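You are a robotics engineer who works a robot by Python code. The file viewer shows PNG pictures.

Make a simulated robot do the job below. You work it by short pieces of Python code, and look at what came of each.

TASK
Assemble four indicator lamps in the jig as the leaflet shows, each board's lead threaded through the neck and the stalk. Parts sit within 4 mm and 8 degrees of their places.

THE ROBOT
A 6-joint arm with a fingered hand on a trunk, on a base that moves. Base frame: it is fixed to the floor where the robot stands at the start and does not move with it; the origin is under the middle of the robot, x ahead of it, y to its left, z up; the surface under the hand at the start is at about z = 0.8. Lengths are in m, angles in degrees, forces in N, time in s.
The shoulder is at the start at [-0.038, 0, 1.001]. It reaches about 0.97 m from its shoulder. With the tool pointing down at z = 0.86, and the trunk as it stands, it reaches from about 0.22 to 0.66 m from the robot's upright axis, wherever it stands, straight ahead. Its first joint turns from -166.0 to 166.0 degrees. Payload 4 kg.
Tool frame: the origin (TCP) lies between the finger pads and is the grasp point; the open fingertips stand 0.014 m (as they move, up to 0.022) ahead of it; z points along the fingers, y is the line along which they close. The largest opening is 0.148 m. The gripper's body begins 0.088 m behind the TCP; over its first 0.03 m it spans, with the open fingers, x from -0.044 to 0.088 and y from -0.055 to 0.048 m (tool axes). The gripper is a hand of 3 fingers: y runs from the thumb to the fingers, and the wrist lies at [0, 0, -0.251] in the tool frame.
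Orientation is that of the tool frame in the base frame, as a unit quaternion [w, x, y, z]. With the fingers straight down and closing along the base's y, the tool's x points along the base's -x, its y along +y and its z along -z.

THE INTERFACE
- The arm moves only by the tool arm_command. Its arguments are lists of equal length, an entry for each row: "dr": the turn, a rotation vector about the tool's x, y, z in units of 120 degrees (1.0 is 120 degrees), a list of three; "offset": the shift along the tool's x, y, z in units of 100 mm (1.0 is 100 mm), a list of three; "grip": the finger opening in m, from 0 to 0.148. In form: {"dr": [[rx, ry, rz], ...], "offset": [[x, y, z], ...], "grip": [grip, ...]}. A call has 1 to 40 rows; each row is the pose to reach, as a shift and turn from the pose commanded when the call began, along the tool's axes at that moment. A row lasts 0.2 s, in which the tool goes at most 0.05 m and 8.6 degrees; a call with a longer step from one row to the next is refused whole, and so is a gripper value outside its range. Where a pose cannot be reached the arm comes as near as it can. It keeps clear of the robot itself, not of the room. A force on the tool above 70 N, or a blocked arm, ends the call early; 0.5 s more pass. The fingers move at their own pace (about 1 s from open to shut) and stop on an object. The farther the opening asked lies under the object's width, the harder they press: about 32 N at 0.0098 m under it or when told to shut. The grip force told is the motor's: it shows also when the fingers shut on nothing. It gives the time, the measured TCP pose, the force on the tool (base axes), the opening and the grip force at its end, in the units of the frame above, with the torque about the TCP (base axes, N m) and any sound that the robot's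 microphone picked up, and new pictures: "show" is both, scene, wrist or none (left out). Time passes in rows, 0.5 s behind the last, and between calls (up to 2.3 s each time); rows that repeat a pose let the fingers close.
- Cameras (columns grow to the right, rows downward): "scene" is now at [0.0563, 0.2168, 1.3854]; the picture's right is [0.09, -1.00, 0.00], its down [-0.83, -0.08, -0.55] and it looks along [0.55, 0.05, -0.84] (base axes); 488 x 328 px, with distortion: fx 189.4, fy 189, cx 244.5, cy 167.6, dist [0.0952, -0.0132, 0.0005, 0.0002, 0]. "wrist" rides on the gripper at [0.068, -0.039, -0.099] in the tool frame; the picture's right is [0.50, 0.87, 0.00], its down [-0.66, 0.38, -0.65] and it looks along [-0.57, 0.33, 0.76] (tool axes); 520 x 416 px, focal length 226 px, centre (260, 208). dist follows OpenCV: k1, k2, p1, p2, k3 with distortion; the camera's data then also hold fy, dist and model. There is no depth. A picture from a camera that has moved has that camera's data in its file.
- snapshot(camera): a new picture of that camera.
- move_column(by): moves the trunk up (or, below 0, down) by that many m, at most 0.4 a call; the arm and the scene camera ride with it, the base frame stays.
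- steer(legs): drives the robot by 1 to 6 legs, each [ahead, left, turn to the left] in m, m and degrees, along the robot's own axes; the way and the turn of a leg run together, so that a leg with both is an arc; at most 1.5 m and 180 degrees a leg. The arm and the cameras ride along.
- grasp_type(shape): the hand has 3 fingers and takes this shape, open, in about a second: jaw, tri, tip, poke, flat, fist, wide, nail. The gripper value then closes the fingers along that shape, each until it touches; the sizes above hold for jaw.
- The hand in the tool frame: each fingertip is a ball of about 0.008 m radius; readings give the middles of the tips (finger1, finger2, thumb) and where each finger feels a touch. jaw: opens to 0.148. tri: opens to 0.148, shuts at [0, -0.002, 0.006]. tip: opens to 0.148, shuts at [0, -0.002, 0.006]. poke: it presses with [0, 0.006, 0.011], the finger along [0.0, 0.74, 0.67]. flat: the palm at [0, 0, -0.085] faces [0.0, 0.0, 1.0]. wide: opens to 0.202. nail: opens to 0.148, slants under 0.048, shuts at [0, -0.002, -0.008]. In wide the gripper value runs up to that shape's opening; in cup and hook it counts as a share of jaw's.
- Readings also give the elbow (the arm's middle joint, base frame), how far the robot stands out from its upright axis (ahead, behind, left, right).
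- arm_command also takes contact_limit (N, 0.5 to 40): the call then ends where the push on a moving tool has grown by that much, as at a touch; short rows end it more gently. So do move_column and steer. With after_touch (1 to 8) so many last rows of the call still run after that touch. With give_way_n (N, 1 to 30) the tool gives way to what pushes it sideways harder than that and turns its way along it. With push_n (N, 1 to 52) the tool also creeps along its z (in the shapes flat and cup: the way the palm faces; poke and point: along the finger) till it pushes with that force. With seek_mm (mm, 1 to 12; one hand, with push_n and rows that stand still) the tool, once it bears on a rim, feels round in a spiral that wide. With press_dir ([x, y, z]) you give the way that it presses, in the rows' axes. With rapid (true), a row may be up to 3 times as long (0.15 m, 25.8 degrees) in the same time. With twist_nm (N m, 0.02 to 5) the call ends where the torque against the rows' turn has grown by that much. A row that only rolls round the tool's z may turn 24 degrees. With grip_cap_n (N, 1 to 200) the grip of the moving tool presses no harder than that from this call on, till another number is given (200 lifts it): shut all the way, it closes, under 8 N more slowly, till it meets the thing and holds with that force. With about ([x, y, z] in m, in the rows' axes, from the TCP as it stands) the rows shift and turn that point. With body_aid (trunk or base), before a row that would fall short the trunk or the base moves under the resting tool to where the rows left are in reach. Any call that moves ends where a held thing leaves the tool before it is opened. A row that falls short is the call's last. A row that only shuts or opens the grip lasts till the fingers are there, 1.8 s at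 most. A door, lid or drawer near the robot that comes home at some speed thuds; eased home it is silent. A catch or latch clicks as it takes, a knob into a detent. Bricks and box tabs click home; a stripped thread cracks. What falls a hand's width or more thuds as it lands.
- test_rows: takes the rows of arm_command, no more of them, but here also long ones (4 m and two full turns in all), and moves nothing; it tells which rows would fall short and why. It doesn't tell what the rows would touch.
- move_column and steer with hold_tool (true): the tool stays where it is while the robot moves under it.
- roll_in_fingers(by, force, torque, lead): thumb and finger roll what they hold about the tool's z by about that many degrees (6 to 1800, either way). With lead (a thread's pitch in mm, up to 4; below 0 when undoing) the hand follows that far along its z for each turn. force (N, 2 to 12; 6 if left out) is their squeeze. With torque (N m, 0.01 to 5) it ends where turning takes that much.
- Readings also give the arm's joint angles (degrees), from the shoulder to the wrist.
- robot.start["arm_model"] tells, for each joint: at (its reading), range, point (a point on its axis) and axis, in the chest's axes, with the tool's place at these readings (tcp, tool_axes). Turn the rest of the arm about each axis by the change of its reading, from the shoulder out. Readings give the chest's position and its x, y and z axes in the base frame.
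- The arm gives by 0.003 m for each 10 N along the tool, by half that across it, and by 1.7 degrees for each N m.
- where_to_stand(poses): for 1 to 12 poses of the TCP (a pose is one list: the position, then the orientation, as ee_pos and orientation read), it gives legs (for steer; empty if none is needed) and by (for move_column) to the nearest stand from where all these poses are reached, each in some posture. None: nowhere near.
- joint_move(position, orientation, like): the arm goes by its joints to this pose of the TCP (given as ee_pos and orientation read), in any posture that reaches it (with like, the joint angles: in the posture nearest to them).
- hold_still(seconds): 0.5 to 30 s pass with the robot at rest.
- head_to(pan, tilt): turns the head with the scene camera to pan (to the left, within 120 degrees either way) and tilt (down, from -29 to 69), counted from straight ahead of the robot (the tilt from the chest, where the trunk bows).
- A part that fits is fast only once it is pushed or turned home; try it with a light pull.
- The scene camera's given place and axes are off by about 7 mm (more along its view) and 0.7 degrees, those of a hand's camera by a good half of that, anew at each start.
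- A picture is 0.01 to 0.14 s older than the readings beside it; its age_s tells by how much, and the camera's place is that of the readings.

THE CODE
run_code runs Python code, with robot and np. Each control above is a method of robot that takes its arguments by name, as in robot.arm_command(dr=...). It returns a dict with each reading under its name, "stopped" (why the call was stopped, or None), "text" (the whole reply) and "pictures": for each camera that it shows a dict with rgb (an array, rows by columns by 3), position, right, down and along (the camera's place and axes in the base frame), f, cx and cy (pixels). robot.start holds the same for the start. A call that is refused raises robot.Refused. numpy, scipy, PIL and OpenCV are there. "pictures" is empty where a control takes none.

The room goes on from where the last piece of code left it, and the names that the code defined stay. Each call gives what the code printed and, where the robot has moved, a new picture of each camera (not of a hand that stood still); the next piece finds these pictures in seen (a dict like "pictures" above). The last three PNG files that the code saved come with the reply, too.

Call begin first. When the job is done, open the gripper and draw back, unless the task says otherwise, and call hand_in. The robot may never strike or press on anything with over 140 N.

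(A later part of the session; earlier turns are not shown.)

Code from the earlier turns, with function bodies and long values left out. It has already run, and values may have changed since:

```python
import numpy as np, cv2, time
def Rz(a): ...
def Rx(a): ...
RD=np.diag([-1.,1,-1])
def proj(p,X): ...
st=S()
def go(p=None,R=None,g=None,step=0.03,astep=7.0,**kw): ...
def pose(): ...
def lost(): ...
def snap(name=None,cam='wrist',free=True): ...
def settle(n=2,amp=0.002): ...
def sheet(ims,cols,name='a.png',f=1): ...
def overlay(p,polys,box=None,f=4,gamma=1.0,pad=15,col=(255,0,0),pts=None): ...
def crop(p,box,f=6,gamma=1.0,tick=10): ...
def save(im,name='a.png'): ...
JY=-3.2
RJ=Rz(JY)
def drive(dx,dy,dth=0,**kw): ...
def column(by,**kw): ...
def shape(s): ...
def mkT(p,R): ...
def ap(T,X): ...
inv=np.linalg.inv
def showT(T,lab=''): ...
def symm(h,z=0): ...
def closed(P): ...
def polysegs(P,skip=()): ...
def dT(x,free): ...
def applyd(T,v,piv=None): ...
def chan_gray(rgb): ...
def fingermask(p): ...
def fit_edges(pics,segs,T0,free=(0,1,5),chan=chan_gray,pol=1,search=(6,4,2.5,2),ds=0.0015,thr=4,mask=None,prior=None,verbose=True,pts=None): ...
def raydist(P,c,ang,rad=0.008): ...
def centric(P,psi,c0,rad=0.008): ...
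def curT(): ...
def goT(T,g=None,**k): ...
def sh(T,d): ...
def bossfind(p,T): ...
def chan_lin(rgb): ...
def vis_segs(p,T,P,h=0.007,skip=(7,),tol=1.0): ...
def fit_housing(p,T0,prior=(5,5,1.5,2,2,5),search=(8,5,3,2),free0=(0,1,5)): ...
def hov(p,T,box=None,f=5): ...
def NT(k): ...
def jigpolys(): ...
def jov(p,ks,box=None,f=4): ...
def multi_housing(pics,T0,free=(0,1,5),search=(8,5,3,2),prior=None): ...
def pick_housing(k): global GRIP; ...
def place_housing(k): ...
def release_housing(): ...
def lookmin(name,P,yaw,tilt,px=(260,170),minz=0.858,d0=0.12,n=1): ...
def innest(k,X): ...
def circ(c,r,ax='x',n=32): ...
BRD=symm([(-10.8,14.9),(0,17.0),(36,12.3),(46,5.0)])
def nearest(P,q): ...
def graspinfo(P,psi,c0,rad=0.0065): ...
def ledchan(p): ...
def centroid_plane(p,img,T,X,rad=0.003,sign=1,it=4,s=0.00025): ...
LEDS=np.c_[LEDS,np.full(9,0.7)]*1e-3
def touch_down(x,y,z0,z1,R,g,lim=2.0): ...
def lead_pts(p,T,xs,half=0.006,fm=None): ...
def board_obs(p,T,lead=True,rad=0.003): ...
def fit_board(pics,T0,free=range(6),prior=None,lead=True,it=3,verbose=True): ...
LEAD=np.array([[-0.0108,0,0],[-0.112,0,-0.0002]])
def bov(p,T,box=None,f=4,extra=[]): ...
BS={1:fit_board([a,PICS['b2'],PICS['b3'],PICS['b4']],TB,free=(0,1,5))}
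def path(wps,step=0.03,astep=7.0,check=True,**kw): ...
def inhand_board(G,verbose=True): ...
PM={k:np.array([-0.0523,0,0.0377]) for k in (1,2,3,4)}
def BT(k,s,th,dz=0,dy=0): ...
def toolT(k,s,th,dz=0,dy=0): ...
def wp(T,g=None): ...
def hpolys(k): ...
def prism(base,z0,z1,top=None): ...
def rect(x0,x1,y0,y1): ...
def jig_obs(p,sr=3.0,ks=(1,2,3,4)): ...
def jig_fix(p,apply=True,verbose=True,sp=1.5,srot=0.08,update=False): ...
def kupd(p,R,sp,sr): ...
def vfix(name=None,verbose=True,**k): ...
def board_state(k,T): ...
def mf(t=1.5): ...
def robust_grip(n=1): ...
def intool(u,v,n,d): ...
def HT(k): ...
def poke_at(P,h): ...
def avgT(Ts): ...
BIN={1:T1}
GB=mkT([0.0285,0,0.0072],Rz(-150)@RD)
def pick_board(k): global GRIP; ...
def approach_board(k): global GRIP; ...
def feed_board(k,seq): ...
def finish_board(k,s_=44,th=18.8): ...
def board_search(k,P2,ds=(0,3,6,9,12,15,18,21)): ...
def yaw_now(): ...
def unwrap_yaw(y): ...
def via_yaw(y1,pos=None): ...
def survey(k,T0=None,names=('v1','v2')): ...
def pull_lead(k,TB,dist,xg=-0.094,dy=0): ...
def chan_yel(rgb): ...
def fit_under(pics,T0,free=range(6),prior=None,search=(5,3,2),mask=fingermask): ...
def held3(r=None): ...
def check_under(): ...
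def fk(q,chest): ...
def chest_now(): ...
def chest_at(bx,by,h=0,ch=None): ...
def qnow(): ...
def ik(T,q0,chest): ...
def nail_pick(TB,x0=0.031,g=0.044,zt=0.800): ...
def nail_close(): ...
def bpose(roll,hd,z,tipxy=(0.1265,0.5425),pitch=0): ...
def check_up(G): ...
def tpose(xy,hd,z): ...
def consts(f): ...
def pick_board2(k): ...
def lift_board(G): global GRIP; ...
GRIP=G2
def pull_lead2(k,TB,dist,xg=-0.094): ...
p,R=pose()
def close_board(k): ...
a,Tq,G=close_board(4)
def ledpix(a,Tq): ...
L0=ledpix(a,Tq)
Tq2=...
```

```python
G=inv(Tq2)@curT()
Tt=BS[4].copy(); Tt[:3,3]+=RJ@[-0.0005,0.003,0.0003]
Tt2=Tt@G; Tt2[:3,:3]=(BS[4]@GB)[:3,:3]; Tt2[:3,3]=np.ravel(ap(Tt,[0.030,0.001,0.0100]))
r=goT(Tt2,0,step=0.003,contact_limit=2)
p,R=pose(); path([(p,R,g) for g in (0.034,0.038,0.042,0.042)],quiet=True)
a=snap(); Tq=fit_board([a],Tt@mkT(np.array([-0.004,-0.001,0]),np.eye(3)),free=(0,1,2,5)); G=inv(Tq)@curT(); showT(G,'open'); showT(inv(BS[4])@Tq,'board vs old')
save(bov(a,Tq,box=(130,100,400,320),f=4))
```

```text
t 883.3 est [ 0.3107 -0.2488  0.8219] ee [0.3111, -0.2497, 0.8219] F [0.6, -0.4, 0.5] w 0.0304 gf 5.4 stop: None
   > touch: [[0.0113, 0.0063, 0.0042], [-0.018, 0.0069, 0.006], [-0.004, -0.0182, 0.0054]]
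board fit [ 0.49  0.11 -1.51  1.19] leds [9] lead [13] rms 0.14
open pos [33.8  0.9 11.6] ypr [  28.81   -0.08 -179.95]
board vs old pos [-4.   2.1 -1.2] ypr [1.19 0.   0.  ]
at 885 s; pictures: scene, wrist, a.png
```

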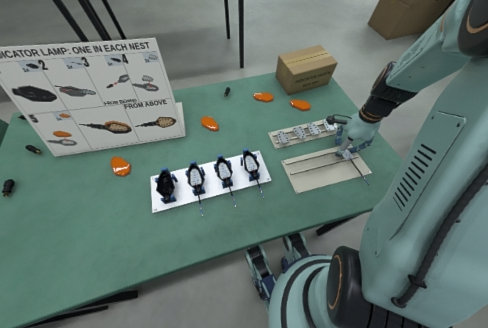

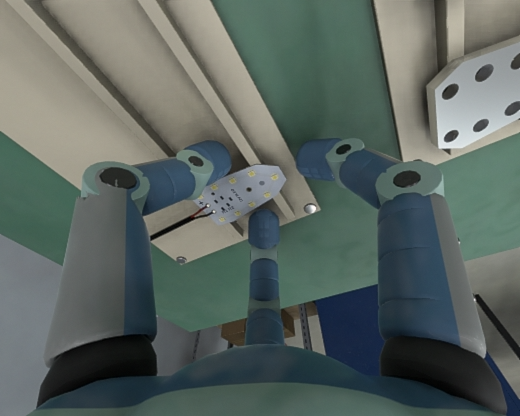

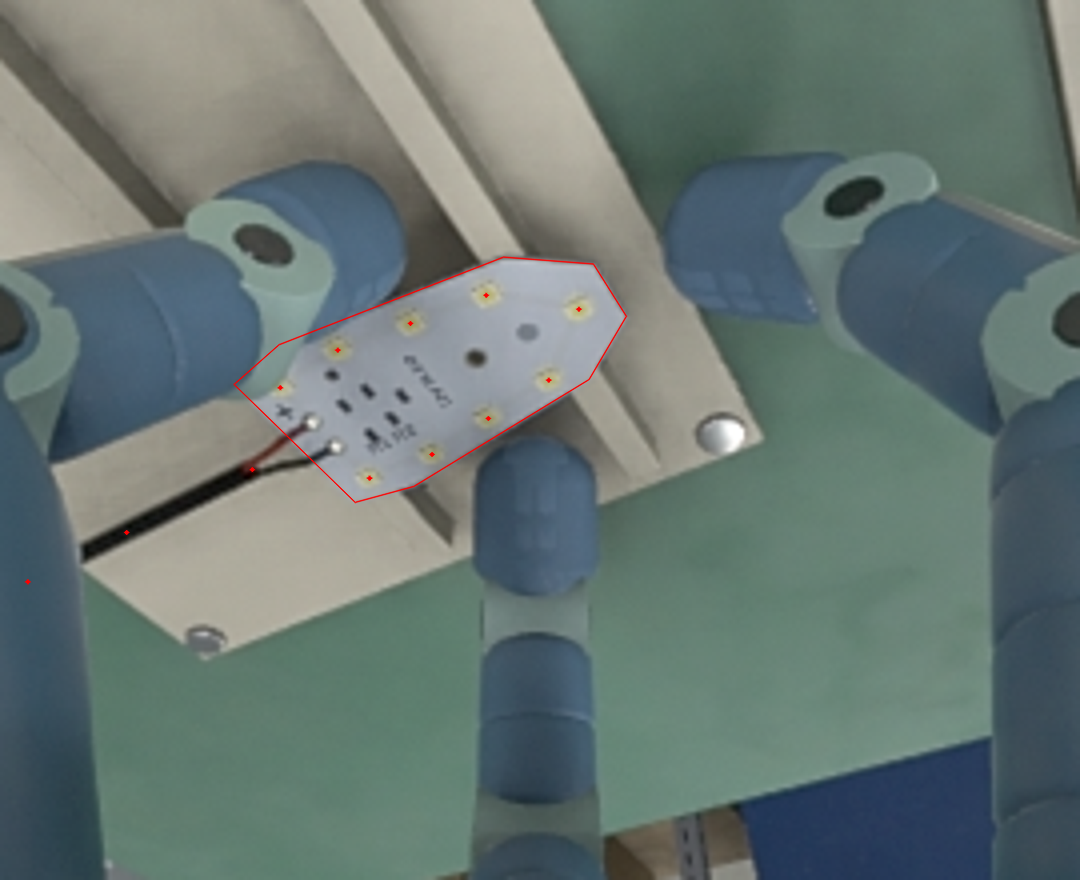

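```python
BS[4]=Tq.copy()
Gt=mkT(np.array([0.0325,0.001,0.0075]),Rz(30)@Rx(180))
r=goT(Tq@Gt,0.042,step=0.001,contact_limit=2)
a=snap(); Tq=fit_board([a],BS[4],free=(0,1,2,5)); showT(inv(Tq)@curT(),'open'); F=mf(1.0)
r=go(g=0.0,grip_cap_n=5); print(r['fingertips'])
a=snap(); Tq=fit_board([a],BS[4],prior=(3,3,2,3,3,3)); G=inv(Tq)@curT(); showT(G,'closed')
assert held3() and 0.028<r['width']<0.04
p,R=pose(); r=go(p+[0,0,0.010],R,0,step=0.004)
for i in range(5):
    a=snap(); Tq=fit_board([a],curT()@inv(G),prior=(3,3,3,5,5,5),verbose=False); G=inv(Tq)@curT(); showT(G,'G'); 
    r=robot.hold_still(seconds=1.5); st.r=r; print(r['width'],r['gripper_force'],r['touch'])
save(bov(a,Tq,box=(130,100,400,320),f=4))
```

```text
t 886.8 est [ 0.3098 -0.2496  0.8189] ee [0.3098, -0.2496, 0.8189] F [0.6, 0.2, 0.4] w 0.0418 gf 0.1 stop: stopped in row 5: the force on the tool changed by as much as was asked; the commanded pose now lies on the row's line, as far along as the tool got
   > touch: [-, [-0.0247, 0.0134, 0.0147], -]
   > stopped in row 5: the force on the tool changed by as much as was asked; the commanded pose now lies on the row's line, as far along as the tool got
board fit [ 0.63 -0.78  0.12 -0.12] leds [9] lead [12] rms 0.09
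open pos [32.8  0.9  8.3] ypr [  29.86   -0.09 -179.94]
   mean F (nest axes) [-0.07  0.04  0.23] w 0.0418 touch None
t 888.7 est [ 0.3104 -0.2497  0.8188] ee [0.31, -0.2497, 0.8192] F [0.5, -0.1, 0.5] w 0.0289 gf 3.2 stop: None
   > mean force: [-0.23, -0.32, 0.71]
   > touch: [[0.0113, 0.0054, 0.0061], [-0.0208, 0.0094, 0.0115], [-0.0046, -0.0177, 0.0063]]
[[0.0166, 0.0094, 0.0058], [-0.0228, 0.0131, 0.0055], [-0.0001, -0.0248, 0.0059]]
board fit [-0.08 -0.84 -0.52  0.59  0.7  -1.1 ] leds [7] lead [9] rms 0.05
closed pos [33.3  1.7  9.3] ypr [ 30.84  -0.43 179.21]
t 889.6 est [ 0.3099 -0.2493  0.8291] ee [0.3089, -0.2486, 0.8297] F [-0.3, -0.4, -0.5] w 0.0281 gf 5.0 stop: None
   > touch: [[0.0074, 0.0037, 0.0055], [-0.0176, 0.0074, 0.0054], [-0.0042, -0.017, 0.0049]]
G pos [38.4  1.8  8. ] ypr [  30.11    3.6  -178.76]
0.0281 4.6 [[0.0058, 0.0037, 0.005], [-0.0172, 0.0055, 0.005], [-0.0043, -0.0174, 0.0058]]
G pos [38.6  1.5  7.8] ypr [  31.49    3.25 -178.16]
0.028 5.0 [[0.0063, 0.0038, 0.0044], [-0.0166, 0.005, 0.0051], [-0.0041, -0.0167, 0.006]]
G pos [38.6  1.5  7.8] ypr [  31.53    3.12 -178.23]
0.028 4.7 [[0.0066, 0.0029, 0.0047], [-0.0164, 0.006, 0.0054], [-0.0044, -0.0176, 0.0057]]
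G pos [38.5  1.3  7.9] ypr [  31.04    2.73 -178.44]
0.0281 5.3 [[0.0069, 0.0038, 0.0047], [-0.0168, 0.0058, 0.0051], [-0.0031, -0.0173, 0.006]]
G pos [38.4  1.5  8. ] ypr [  31.53    2.67 -178.59]
0.0279 5.0 [[0.0074, 0.0039, 0.0051], [-0.017, 0.0064, 0.0049], [-0.0041, -0.0175, 0.006]]
at 897 s; pictures: scene, wrist, a.png
```

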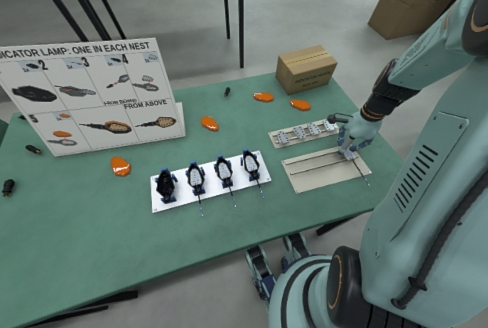

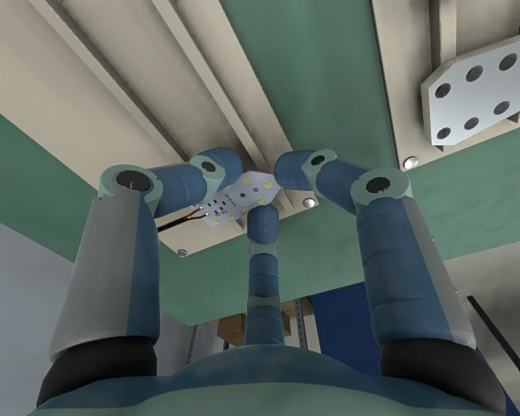

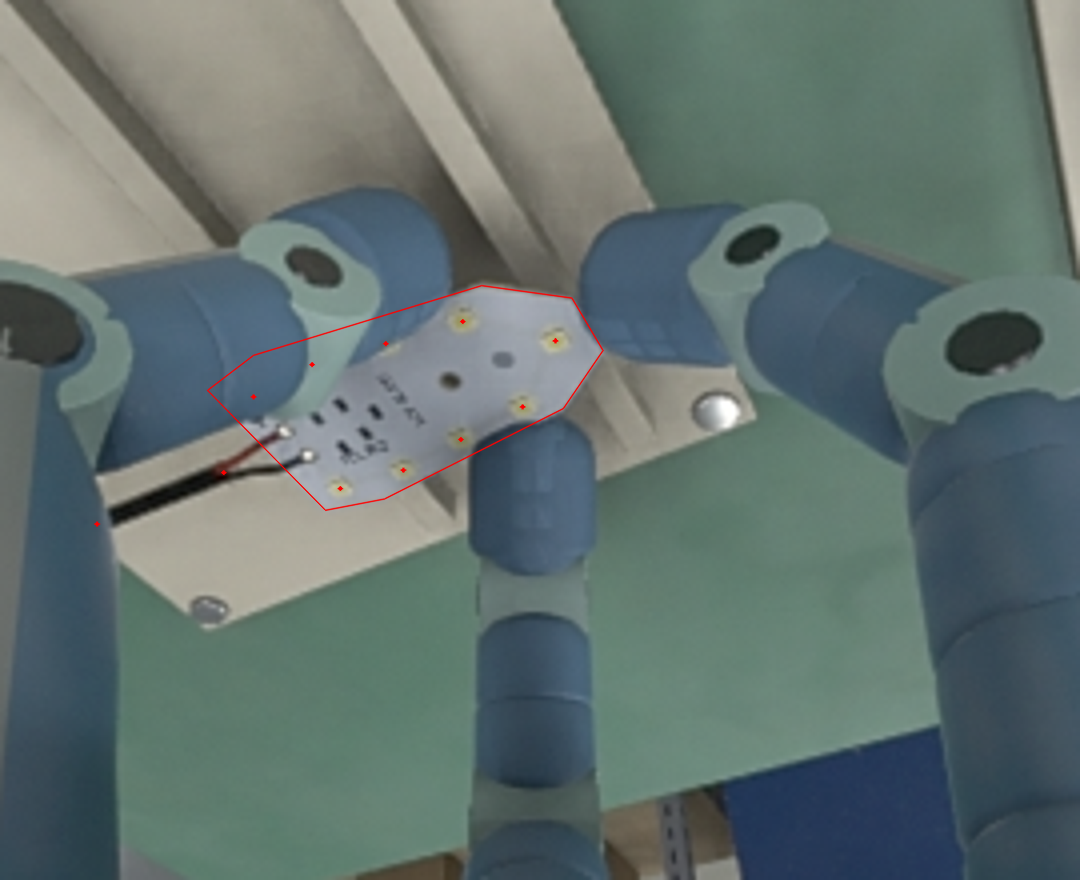

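```python
p,R=pose()
for tgt in (p+[0.005,0.06,0.008],p+[0.01,0.17,0.012]):
    go(tgt,R,0,step=0.015,quiet=True); a=snap(); Tq=fit_board([a],curT()@inv(G),prior=(3,3,3,5,5,5),verbose=False); G2=inv(Tq)@curT(); showT(G2,'G')
    assert held3() and np.linalg.norm(G2[:3,3]-G[:3,3])<0.0015
G=avgT([G,G2])
lift_board(G); G4=GRIP.copy()
p,R=pose(); go(np.r_[p[:2],0.94],R,0,step=0.012,quiet=True)
o=approach_board(4)
print(held3()); showT(GRIP,'GRIP')
a=vfix(); Tq=fit_board([a],curT()@inv(GRIP),prior=(2,2,2,2,2,2)); board_state(4,Tq)
for g_ in (G,G4,GRIP): print((ap(inv(g_),LEAD)[1]*1e3).round(1), innest(4,ap(curT()@inv(g_),LEAD)[1]))
print(innest(4,PM[4]))
save(overlay(a,hpolys(4)+[ap(Tq,LEAD)],box=(100,110,360,300),f=5,gamma=0.6))
```

```text
G pos [39.1  1.3  7.6] ypr [  31.39    3.79 -177.39]
G pos [38.9  1.2  7.8] ypr [  30.96    2.99 -177.71]
G pos [38.8  1.2  7.7] ypr [  30.93    3.08 -177.86]
G pos [39.1  1.2  7.4] ypr [  31.15    4.74 -177.83]
[ 0.319  -0.0784  0.9312]
board fit [-0.2  -0.13 -1.11  0.23 -1.64  0.07] leds [6] lead [3] rms 0.05
tool in board pos [39.6  1.4  7.5] ypr [  31.09    5.47 -177.3 ]
   lead tip in tool [-129.2  -76.    23.7]
board fit [-0.2  -0.13 -1.13  0.26 -1.81  0.15] leds [6] lead [2] rms 0.06
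tool in board pos [39.6  1.4  7.4] ypr [  31.02    5.64 -177.26]
   lead tip in tool [-129.3  -75.9   24. ]
jig_fix [-0.52  1.67  0.61  0.18 -0.01  0.15] n 105 med 0.15 sd [0.73 0.51 1.03]
jig_fix [ 0.21 -0.5   0.14  0.   -0.05  0.02] n 96 med 0.18 sd [0.6  0.42 0.74]
True
GRIP pos [39.4  1.3  7.5] ypr [  31.05    5.01 -177.47]
jig_fix [-0.05  0.01  0.03  0.   -0.03  0.  ] n 80 med 0.16 sd [0.56 0.42 0.71]
board fit [ 0.13 -0.33 -0.79 -0.34 -1.5   0.75] leds [6] lead [0] rms 0.04
   s 136.2 th 13.6 yaw 0.8 roll -0.3 at bore dy -2.7 dz -5.6
[-129.   -76.5   17. ] [-30.2   0.   46.8]
[-129.1  -76.1   19.5] [-29.9  -0.4  44.4]
[-129.2  -76.    22.4] [-29.6  -0.5  41.4]
[-404.6 -379.4 -762.3]
at 913 s; pictures: scene, wrist, a.png
```

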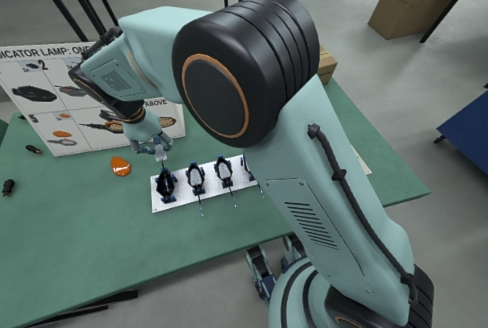

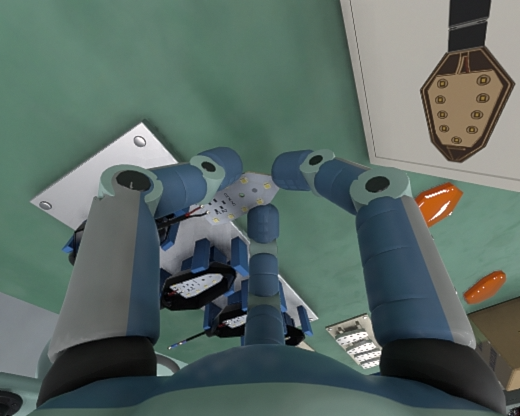

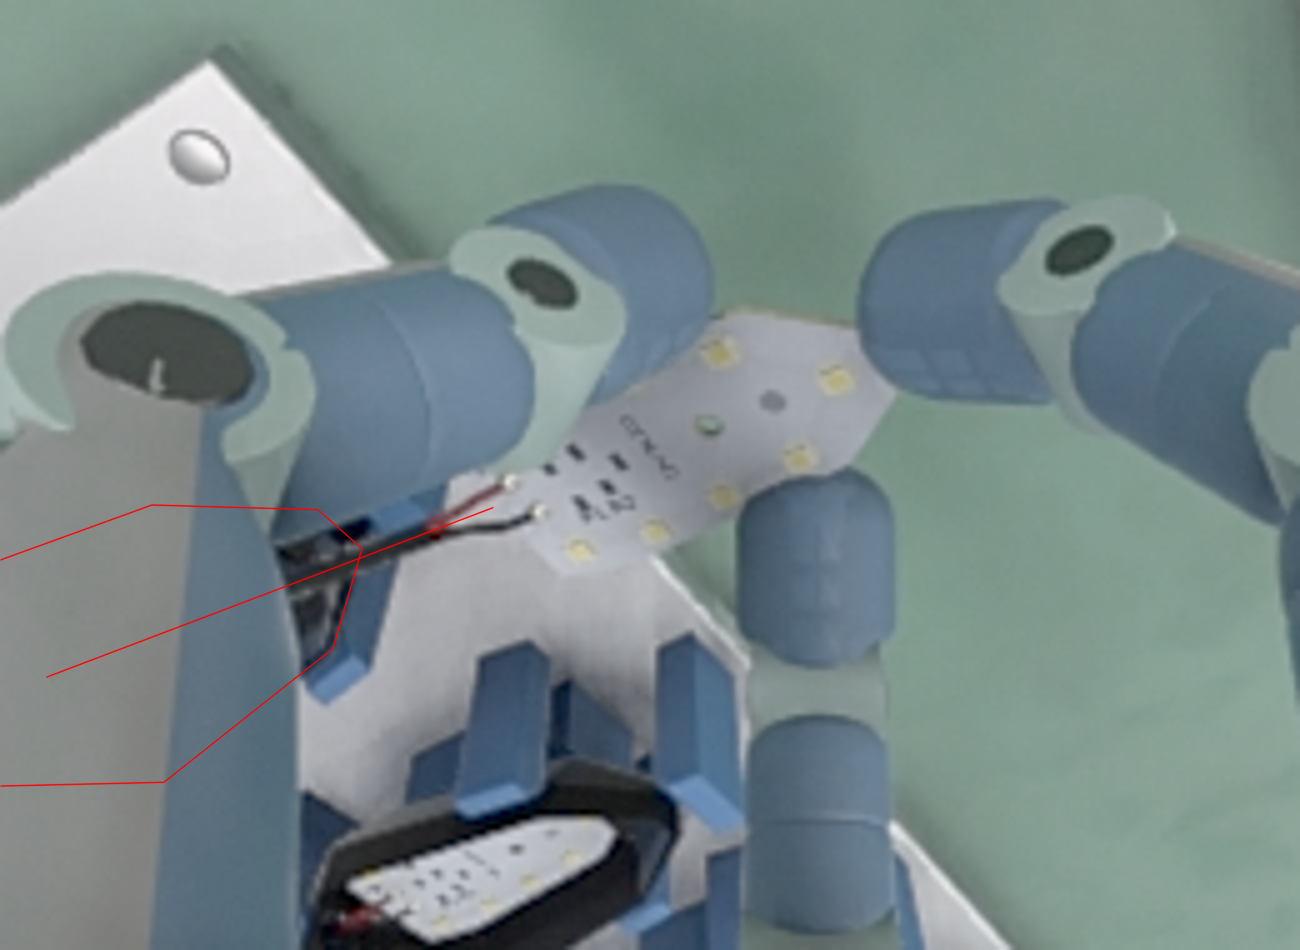

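```python
a=vfix(); s_=snap(cam='scene')
Tq=fit_board([a],curT()@inv(GRIP),prior=(3,3,3,5,5,5),lead=False); board_state(4,Tq); showT(inv(Tq)@curT())
save(crop(a,(148,195,218,240),f=16,gamma=0.6,tick=5),'a.png')
print(proj(a,ap(Tq,[[x,0,0] for x in (-0.02,-0.03,-0.04,-0.05)])).round(1))
im=overlay(s_,hpolys(4)+hpolys(3)+[ap(Tq,LEAD),ap(BIN[3],LEAD)],box=(145,140,215,220),f=12,gamma=0.7)
sheet([crop(s_,(145,140,215,220),f=12,gamma=0.7),im],2,'b.png')
print(PM[4])
```

```text
jig_fix [-0.06  0.01  0.05  0.   -0.03  0.  ] n 76 med 0.15 sd [0.56 0.42 0.7 ]
board fit [ 0.11 -0.37 -0.88 -0.5  -1.56  0.72] leds [6] lead [0] rms 0.04
   s 136.2 th 13.7 yaw 0.8 roll -0.4 at bore dy -2.8 dz -5.9
 pos [39.7  1.1  7.3] ypr [  30.36    6.24 -176.44]
[[188.  214.8]
 [177.6 218.8]
 [167.6 222.6]
 [158.2 226.2]]
[-0.0523  0.      0.0377]
at 913 s; pictures: a.png, b.png
```

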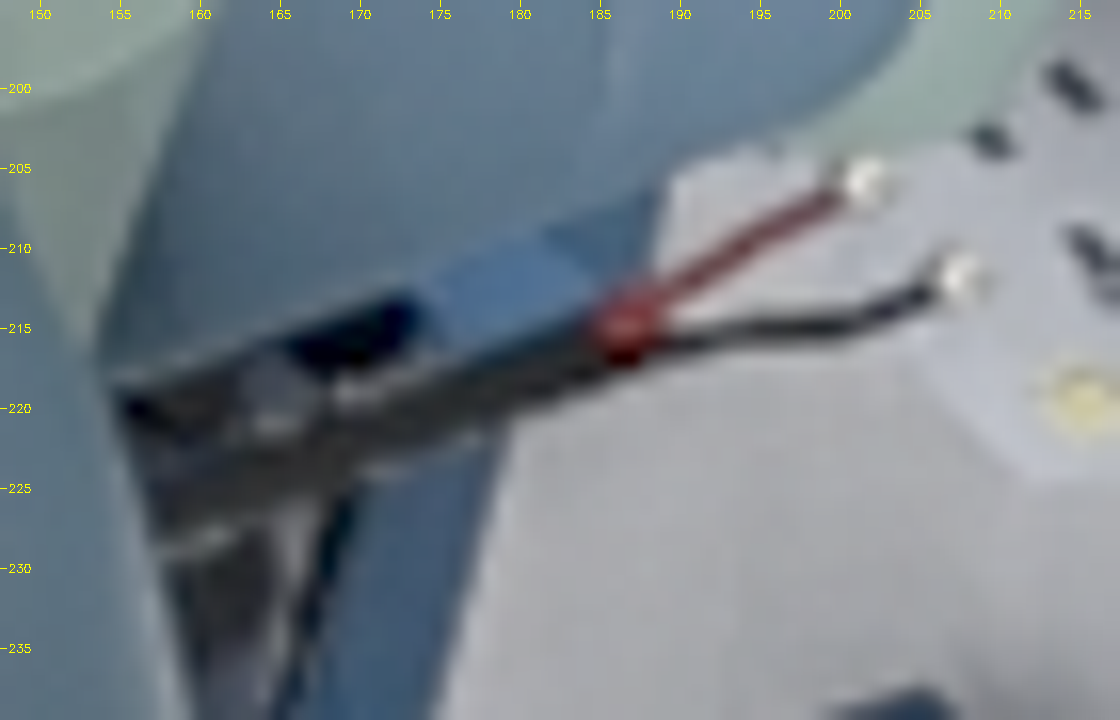

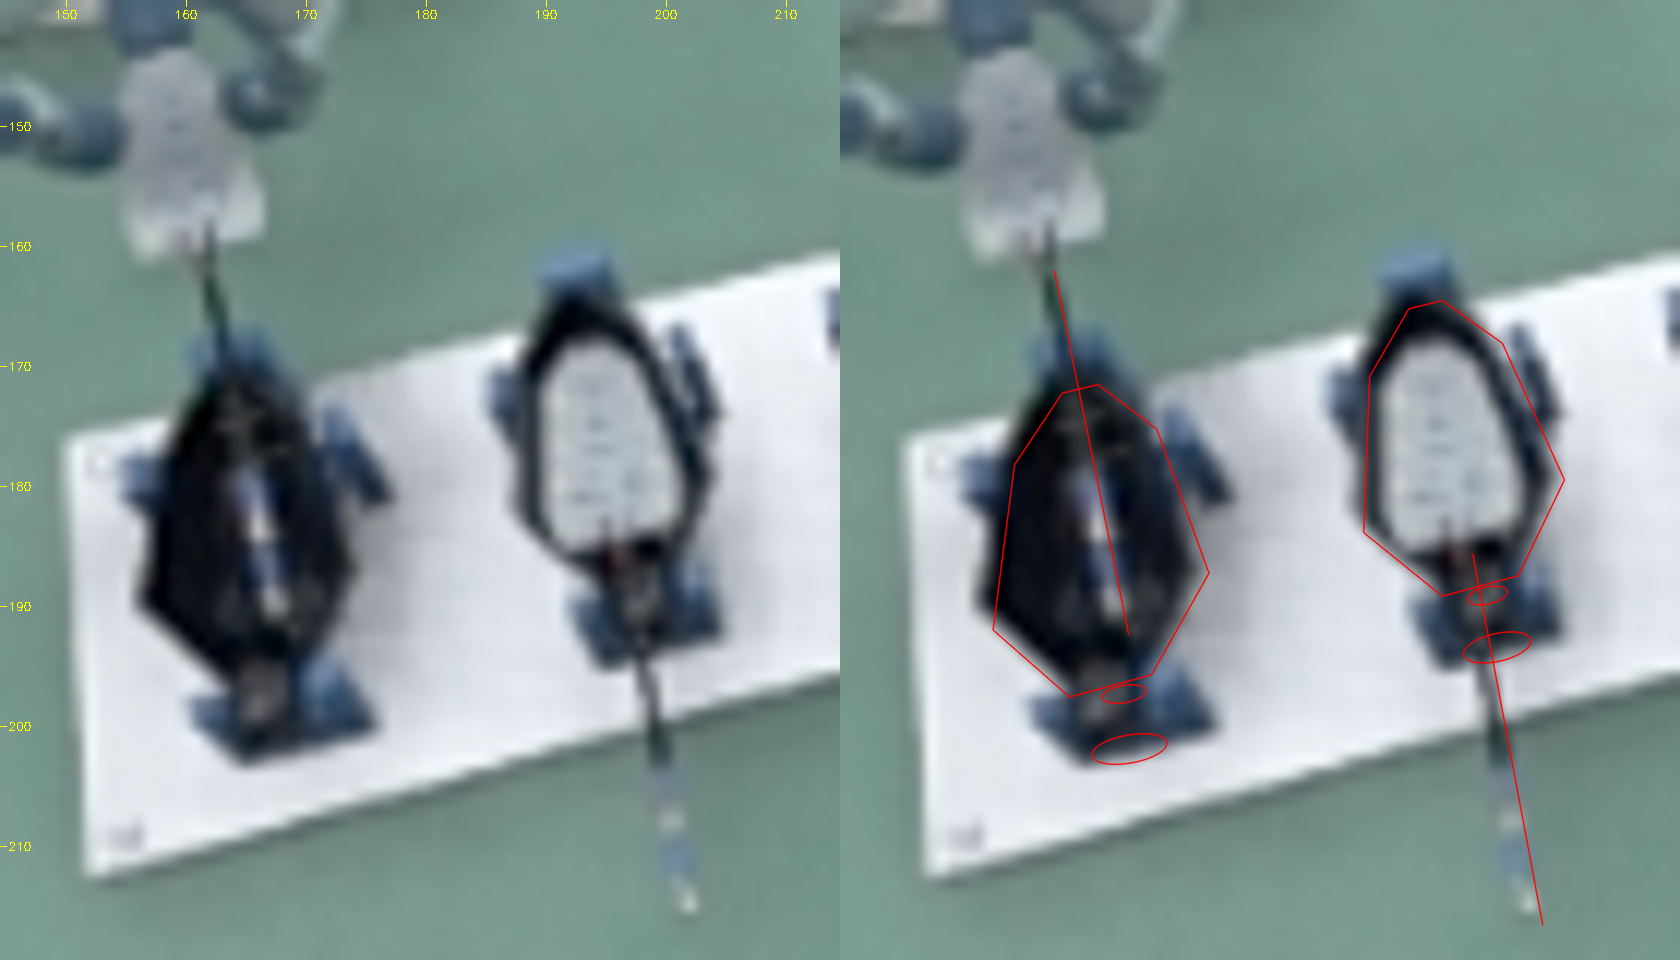

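```python
def feed2(k,seq):
    global GRIP
    for s_,th,dz in seq:
        r=goT(toolT(k,s_,th,dz),0,step=0.003,astep=0.7,contact_limit=2.5,quiet=True)
        a=vfix(verbose=False); Tq=fit_board([a],curT()@inv(GRIP),prior=(3,3,3,4,4,4),lead=False,verbose=False); board_state(k,Tq)
        G2=inv(Tq)@curT(); showT(G2,'      G'); d=np.linalg.norm(G2[:3,3]-GRIP[:3,3]); GRIP=G2
        if r['stopped'] or d>0.0015 or not held3(): print('HALT'); break
    return a,Tq
GRIP=inv(Tq)@curT()
a,Tq=feed2(4,[(133,12,-0.7),(124,12,-0.7),(116,12,-0.5),(106,12,0)])
s_=snap(cam='scene')
save(overlay(s_,hpolys(4)+hpolys(3)+[ap(Tq,LEAD),ap(BIN[3],LEAD)],box=(145,140,215,220),f=12,gamma=0.7))
```

```text
s 132.8 th 11.8 yaw -0.3 roll 0.1 at bore dy 0.5 dz -0.2
      G pos [39.6  1.   7.1] ypr [  30.45    6.14 -176.69]
   s 122.7 th 10.7 yaw -0.2 roll -0.1 at bore dy 0.6 dz 3.2
      G pos [39.6  1.1  7.4] ypr [  30.74    4.95 -177.19]
   s 115.7 th 12.0 yaw -0.1 roll -0.0 at bore dy 0.1 dz -0.3
      G pos [39.5  1.   7.4] ypr [  30.72    5.   -177.4 ]
   s 106.4 th 13.4 yaw 0.3 roll -0.2 at bore dy -0.5 dz -2.9
      G pos [39.6  0.8  6.6] ypr [  30.45    6.04 -176.47]
at 918 s; pictures: scene, wrist, a.png
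```

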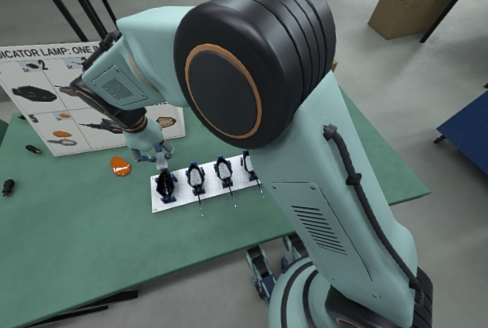

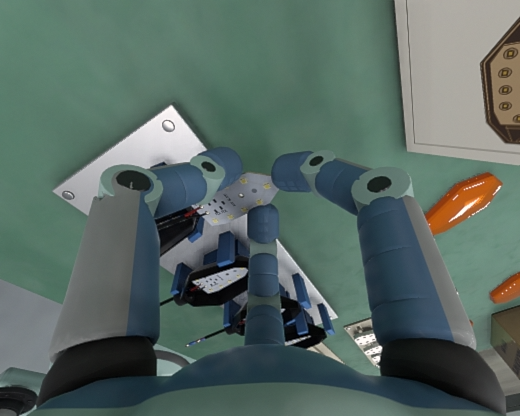

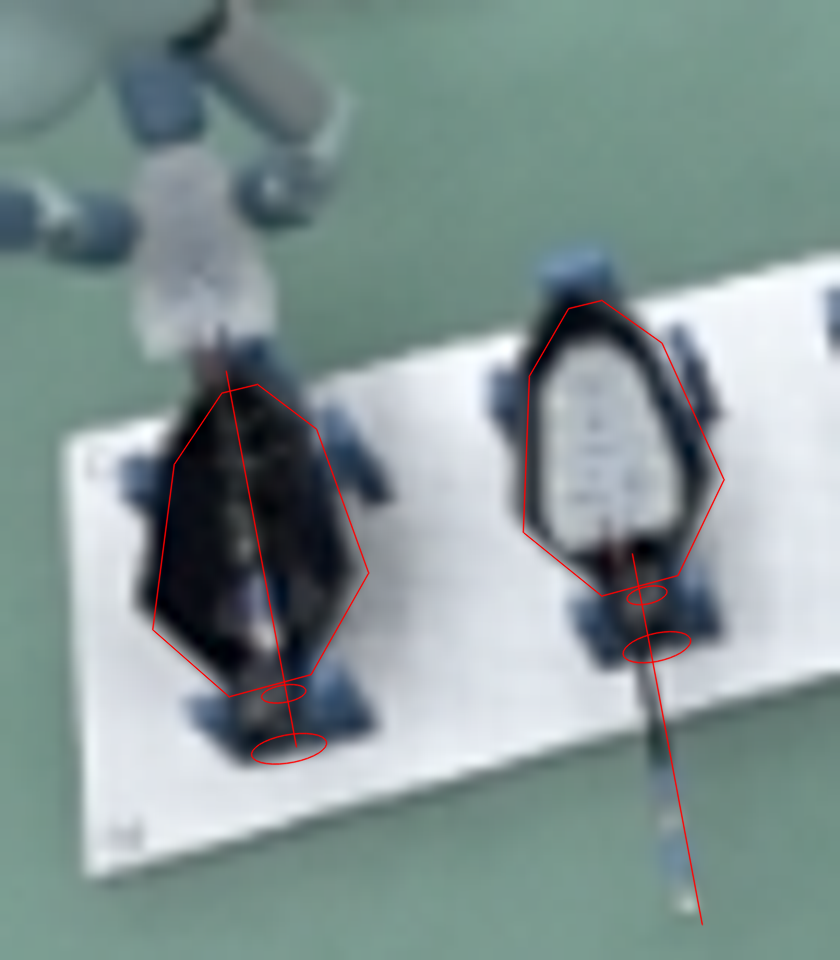

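```python
a,Tq=feed2(4,[(96,12,0),(85,12,0),(70,14.5,0),(58,17,0),(50,18,0)])
s_=snap(cam='scene')
save(overlay(s_,hpolys(4)+hpolys(3)+[ap(Tq,LEAD),ap(BIN[3],LEAD)],box=(145,140,215,220),f=12,gamma=0.7))
print(held3(),st.r['fingertips']); print(innest(4,ap(curT(),np.array(st.r['fingertips']))))
```

```text
s 97.6 th 12.3 yaw 0.4 roll -0.2 at bore dy -0.9 dz -0.9
      G pos [39.7  0.8  6.9] ypr [  30.14    6.28 -176.24]
   s 84.3 th 12.5 yaw -0.4 roll 0.0 at bore dy 0.6 dz -1.2
      G pos [39.7  0.9  6.8] ypr [  30.56    6.66 -175.94]
   s 69.9 th 14.6 yaw -0.1 roll -0.1 at bore dy -0.4 dz -0.8
      G pos [39.8  1.   6.9] ypr [  30.55    6.7  -175.86]
   s 58.3 th 17.6 yaw 0.1 roll 0.2 at bore dy -0.4 dz -0.6
      G pos [39.8  0.9  6.5] ypr [  30.73    7.28 -175.65]
   s 49.8 th 18.3 yaw -0.0 roll -0.0 at bore dy 0.1 dz -0.2
      G pos [39.7  0.7  6.2] ypr [  30.5     7.56 -175.56]
True [[0.0127, 0.0067, 0.0026], [-0.019, 0.011, 0.0046], [0.0003, -0.0218, 0.0055]]
[45.2  1.4 71.5]
at 924 s; pictures: scene, wrist, a.png
```

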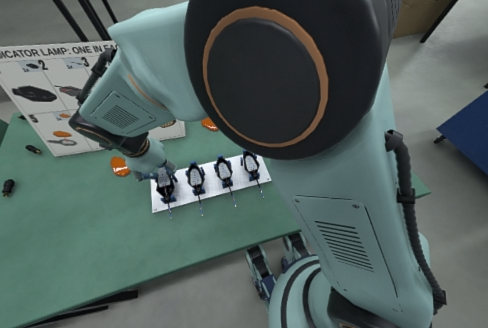

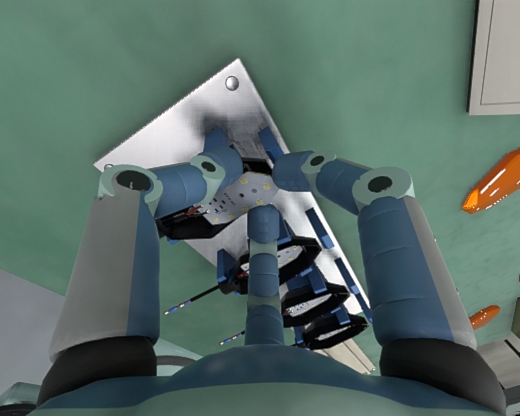

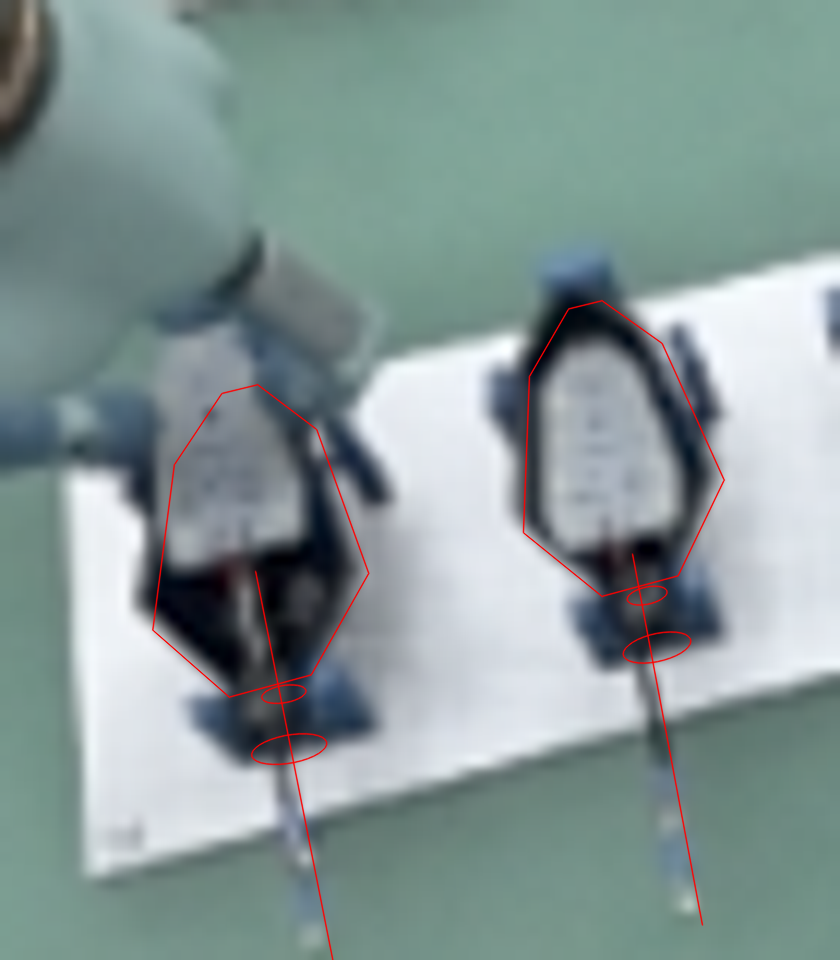

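```python
Tf=toolT(4,44,18.8)
for r_ in (0.022,0.031):
    print([innest(4,np.ravel(ap(Tf,[r_*np.cos(np.radians(t)),r_*np.sin(np.radians(t)),0.006]))) for t in (30,150,270)])
zmin=min(innest(4,np.ravel(ap(Tf,[0.031*np.cos(np.radians(t)),0.031*np.sin(np.radians(t)),0.006])))[2] for t in (30,150,270))
assert zmin>56.5
P2=finish_board(4); TB4=board_search(4,P2)
sheet([bov(p_,TB4,f=4) for p_ in P2],2)
```

```text
[array([47.6,  0.8, 68.7]), array([ 15.1, -18.4,  62.9]), array([15. , 19.7, 62.9])]
[array([56.4,  0.8, 70.2]), array([ 10.7, -26.2,  62.2]), array([10.5, 27.5, 62.1])]
v1 dist 0.156
jig_fix [-0.27 -0.65 -0.49 -0.02 -0.03 -0.  ] n 355 med 0.14 sd [0.16 0.15 0.32]
v2 dist 0.156
jig_fix [-0.29 -0.97  0.41  0.03  0.01  0.02] n 136 med 0.15 sd [0.29 0.24 0.53]
board fit [-0.43 -0.53  0.51  0.12 -0.29  0.87] leds [9, 9] lead [8, 7] rms 0.11
board in housing pos [11.6 -0.6 -7.9] ypr [ 0.86 -5.79  0.14]
at 936 s; pictures: scene, wrist
```

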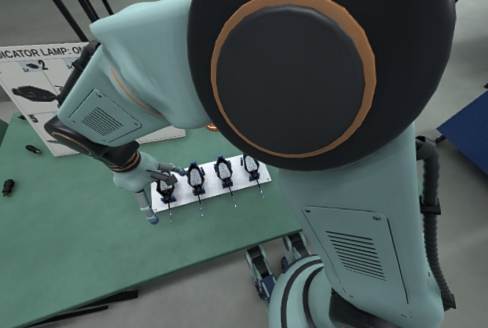

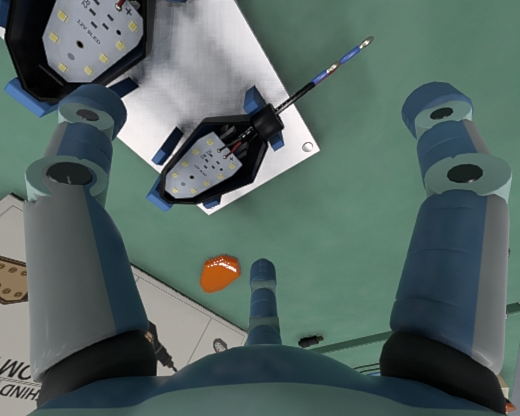

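```python
a,b=pull_lead2(4,TB4,0.0115)
P2=survey(4); BIN[4]=board_search(4,P2)
sheet([bov(p_,BIN[4],f=4) for p_ in P2],2)
```

```text
jig_fix [-0.81 -1.64  0.72 -0.01  0.02 -0.25] n 103 med 0.16 sd [0.39 0.24 0.39]
t 940.7 est [0.2681 0.3623 0.8375] ee [0.269, 0.364, 0.8372] F [-0.7, 0.4, -0.1] w 0.0037 gf 7.8 stop: None
   > mean force: [-0.16, 0.12, 0.01]
   > touch: [-, -, [-0.001, -0.0047, 0.0028]]
NOT HELD
v2 dist 0.156
jig_fix [-0.85  1.57 -1.04 -0.    0.01  0.38] n 128 med 0.13 sd [0.35 0.25 0.55]
v1 dist 0.156
jig_fix [-0.39  2.06 -1.44  0.2   0.04  0.42] n 393 med 0.14 sd [0.18 0.2  0.32]
board fit [ 0.57  0.65  0.04  0.29 -0.31 -0.84] leds [9, 9] lead [9, 8] rms 0.11
board in housing pos [ 9.5  0.7 -8.4] ypr [-0.87 -5.79  0.31]
at 948 s; pictures: scene, wrist
```

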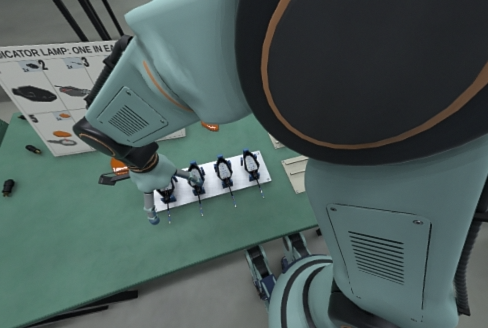

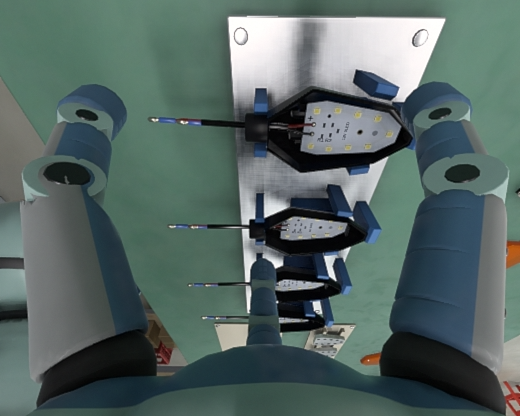

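```python
st.frozen=False; lost(); snap(); settle(2)
TB4=BIN[4]
sheet([overlay(p_,hpolys(4)+[ap(TB4,closed(BRD)),ap(TB4,LEAD)],f=3,gamma=0.7) for p_ in P2],2)
sheet([bov(x,TB4,box=(150,120,340,320),f=4) for x in (a,b)],2,'b.png')
```

```text
at 951 s; pictures: scene, wrist, a.png, b.png
```

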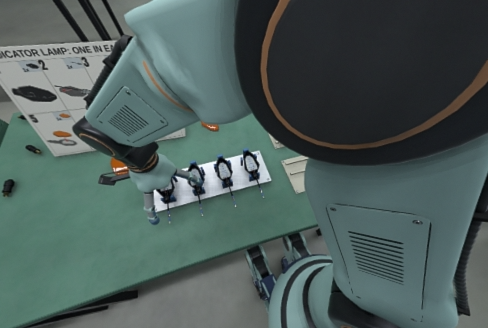

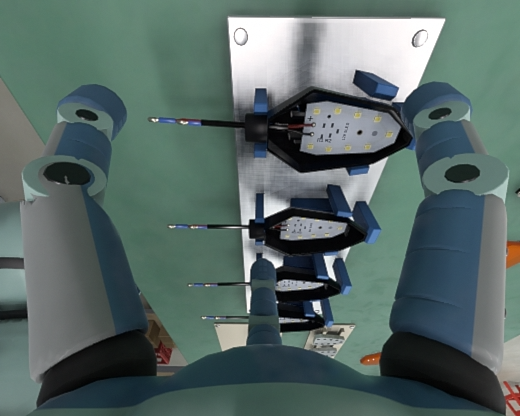

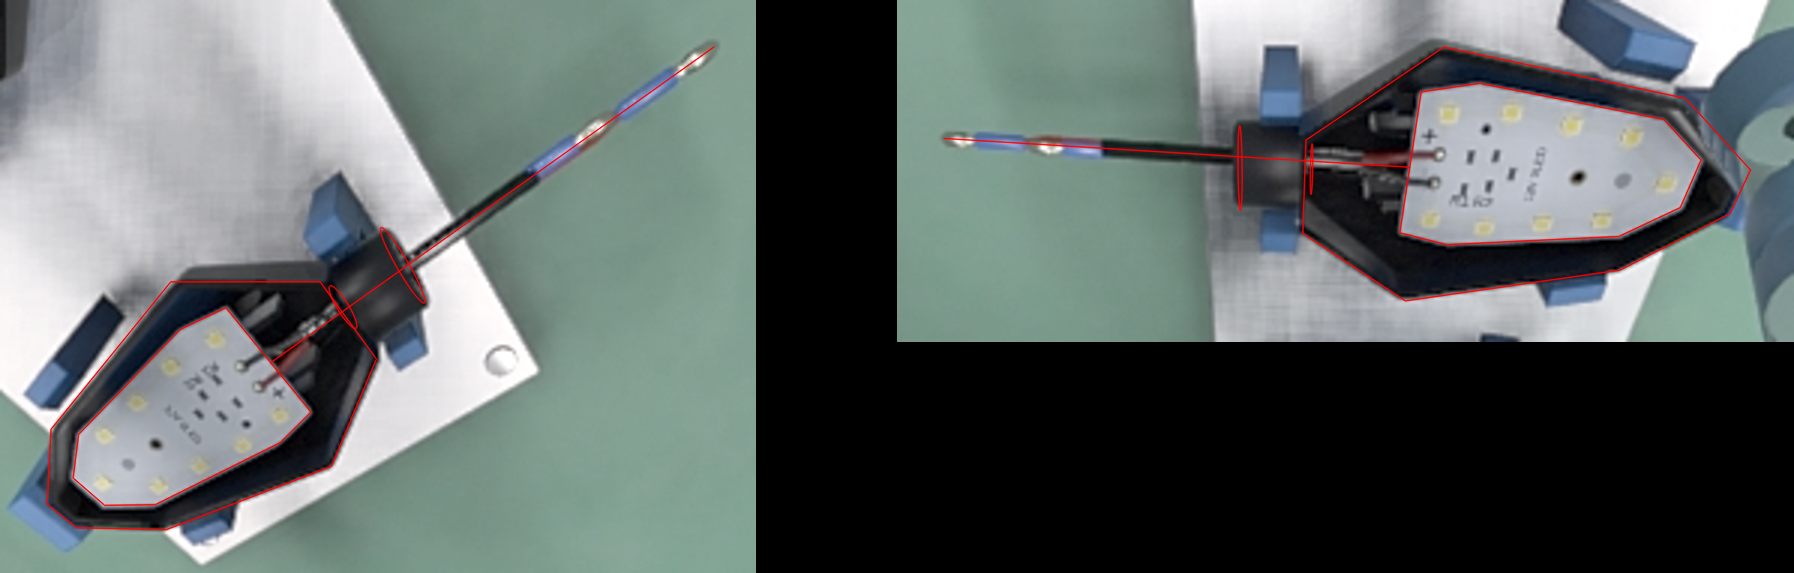

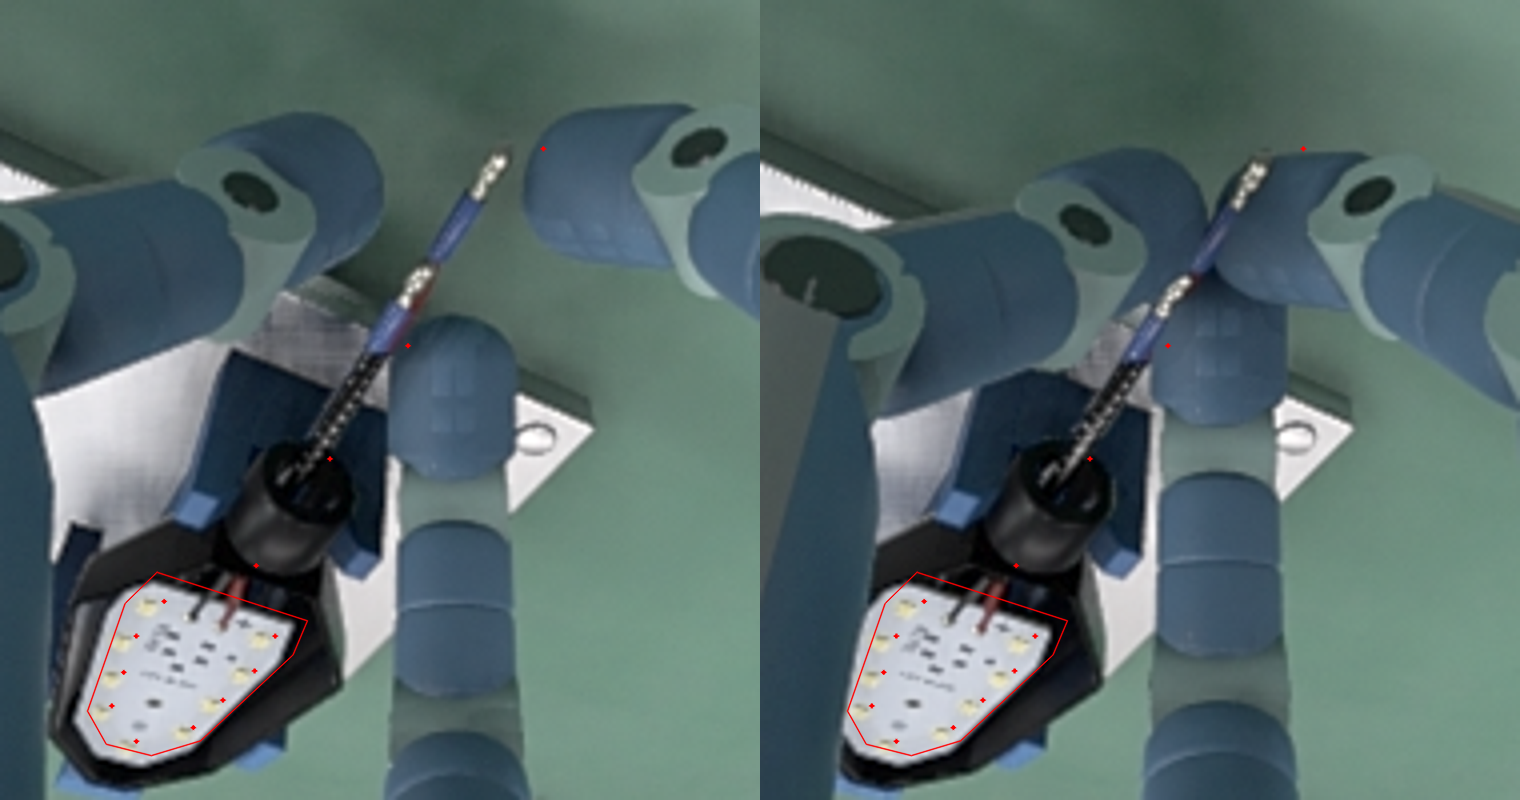

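```python
def pull_lead3(k,TB,dist,xg=-0.094,zt=0.0085):
    st.frozen=False
    Rg=Rz(JY)@RD
    mk=lambda TB:mkT(np.ravel(ap(TB,[xg,0,0]))+RJ@[0,0.0015,zt],Rg)
    Tg=mk(TB)
    p,R=pose(); go(np.r_[p[:2],max(p[2],0.90)],None,0.024,quiet=True)
    via_yaw(JY,Tg[:3,3]+[0,0,0.07])
    goT(sh(Tg,(0,0,0.015)),0.024,quiet=True); snap(); settle(1); a=snap()
    T1=fit_board([a],TB,free=(0,1,2,5),prior=(2,2,1,1)); Tg=mk(T1)
    r=goT(Tg,0.024,step=0.005,contact_limit=2.5,quiet=True); assert not r['stopped']
    a=snap(); T1=fit_board([a],T1,free=(0,1,2,5),prior=(2,2,1,1)); print('lead in tool',(np.ravel(ap(inv(curT())@T1,[xg,0,0]))*1e3).round(1))
    r=go(g=0.0,grip_cap_n=8); b=snap()
    if r.get('touch') and sum(x is not None for x in r['touch'])>=2:
        p,R=pose(); r=go(p+RJ@[-dist,0,0],R,0,step=0.0015,contact_limit=3); mf(1.0); b=snap()
    else: print('NOT HELD')
    go(g=0.026,quiet=True); p,R=pose(); go(p+[0,0,0.04],R,0.026,step=0.008,quiet=True)
    return a,b,T1
a,b,T1=pull_lead3(4,TB4,0.0095)
sheet([bov(x,T1,box=(150,120,340,320),f=4) for x in (a,b)],2,'b.png')
P2=survey(4); BIN[4]=board_search(4,P2)
```

```text
board fit [ 0.27  1.09 -0.01  0.01] leds [9] lead [4] rms 0.09
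board fit [-0.11  0.27 -0.43  0.02] leds [9] lead [1] rms 0.14
lead in tool [ 0.2 -1.1  8.7]
t 959.1 est [0.2665 0.3667 0.8381] ee [0.2667, 0.3669, 0.838] F [-0.7, 0.2, -0.1] w 0.0052 gf 5.4 stop: None
   > mean force: [-0.1, 0.22, 0.1]
   > touch: [[0.0063, -0.0015, 0.0091], -, [0.0006, -0.006, 0.0082]]
t 960.6 est [0.2617 0.3672 0.8396] ee [0.2618, 0.3672, 0.8396] F [-0.9, 0.0, 0.2] w 0.0001 gf 7.9 stop: stopped in row 5: the held thing left the tool; the commanded pose is now the measured one
   > stopped in row 5: the held thing left the tool; the commanded pose is now the measured one
   mean F (nest axes) [-0.03 -0.11  0.17] w 0.0001 touch None
v2 dist 0.156
jig_fix [-1.01 -0.72  0.9   0.04  0.    0.01] n 121 med 0.14 sd [0.39 0.27 0.57]
v1 dist 0.156
jig_fix [-0.82  0.01  0.2   0.02 -0.09 -0.02] n 348 med 0.17 sd [0.24 0.18 0.37]
board fit [-0.58 -0.15 -0.23 -0.04 -0.24 -0.06] leds [9, 9] lead [10, 10] rms 0.08
board in housing pos [ 5.4 -0.2 -8.6] ypr [-0.06 -5.74 -0.02]
at 971 s; pictures: scene, wrist, b.png
```

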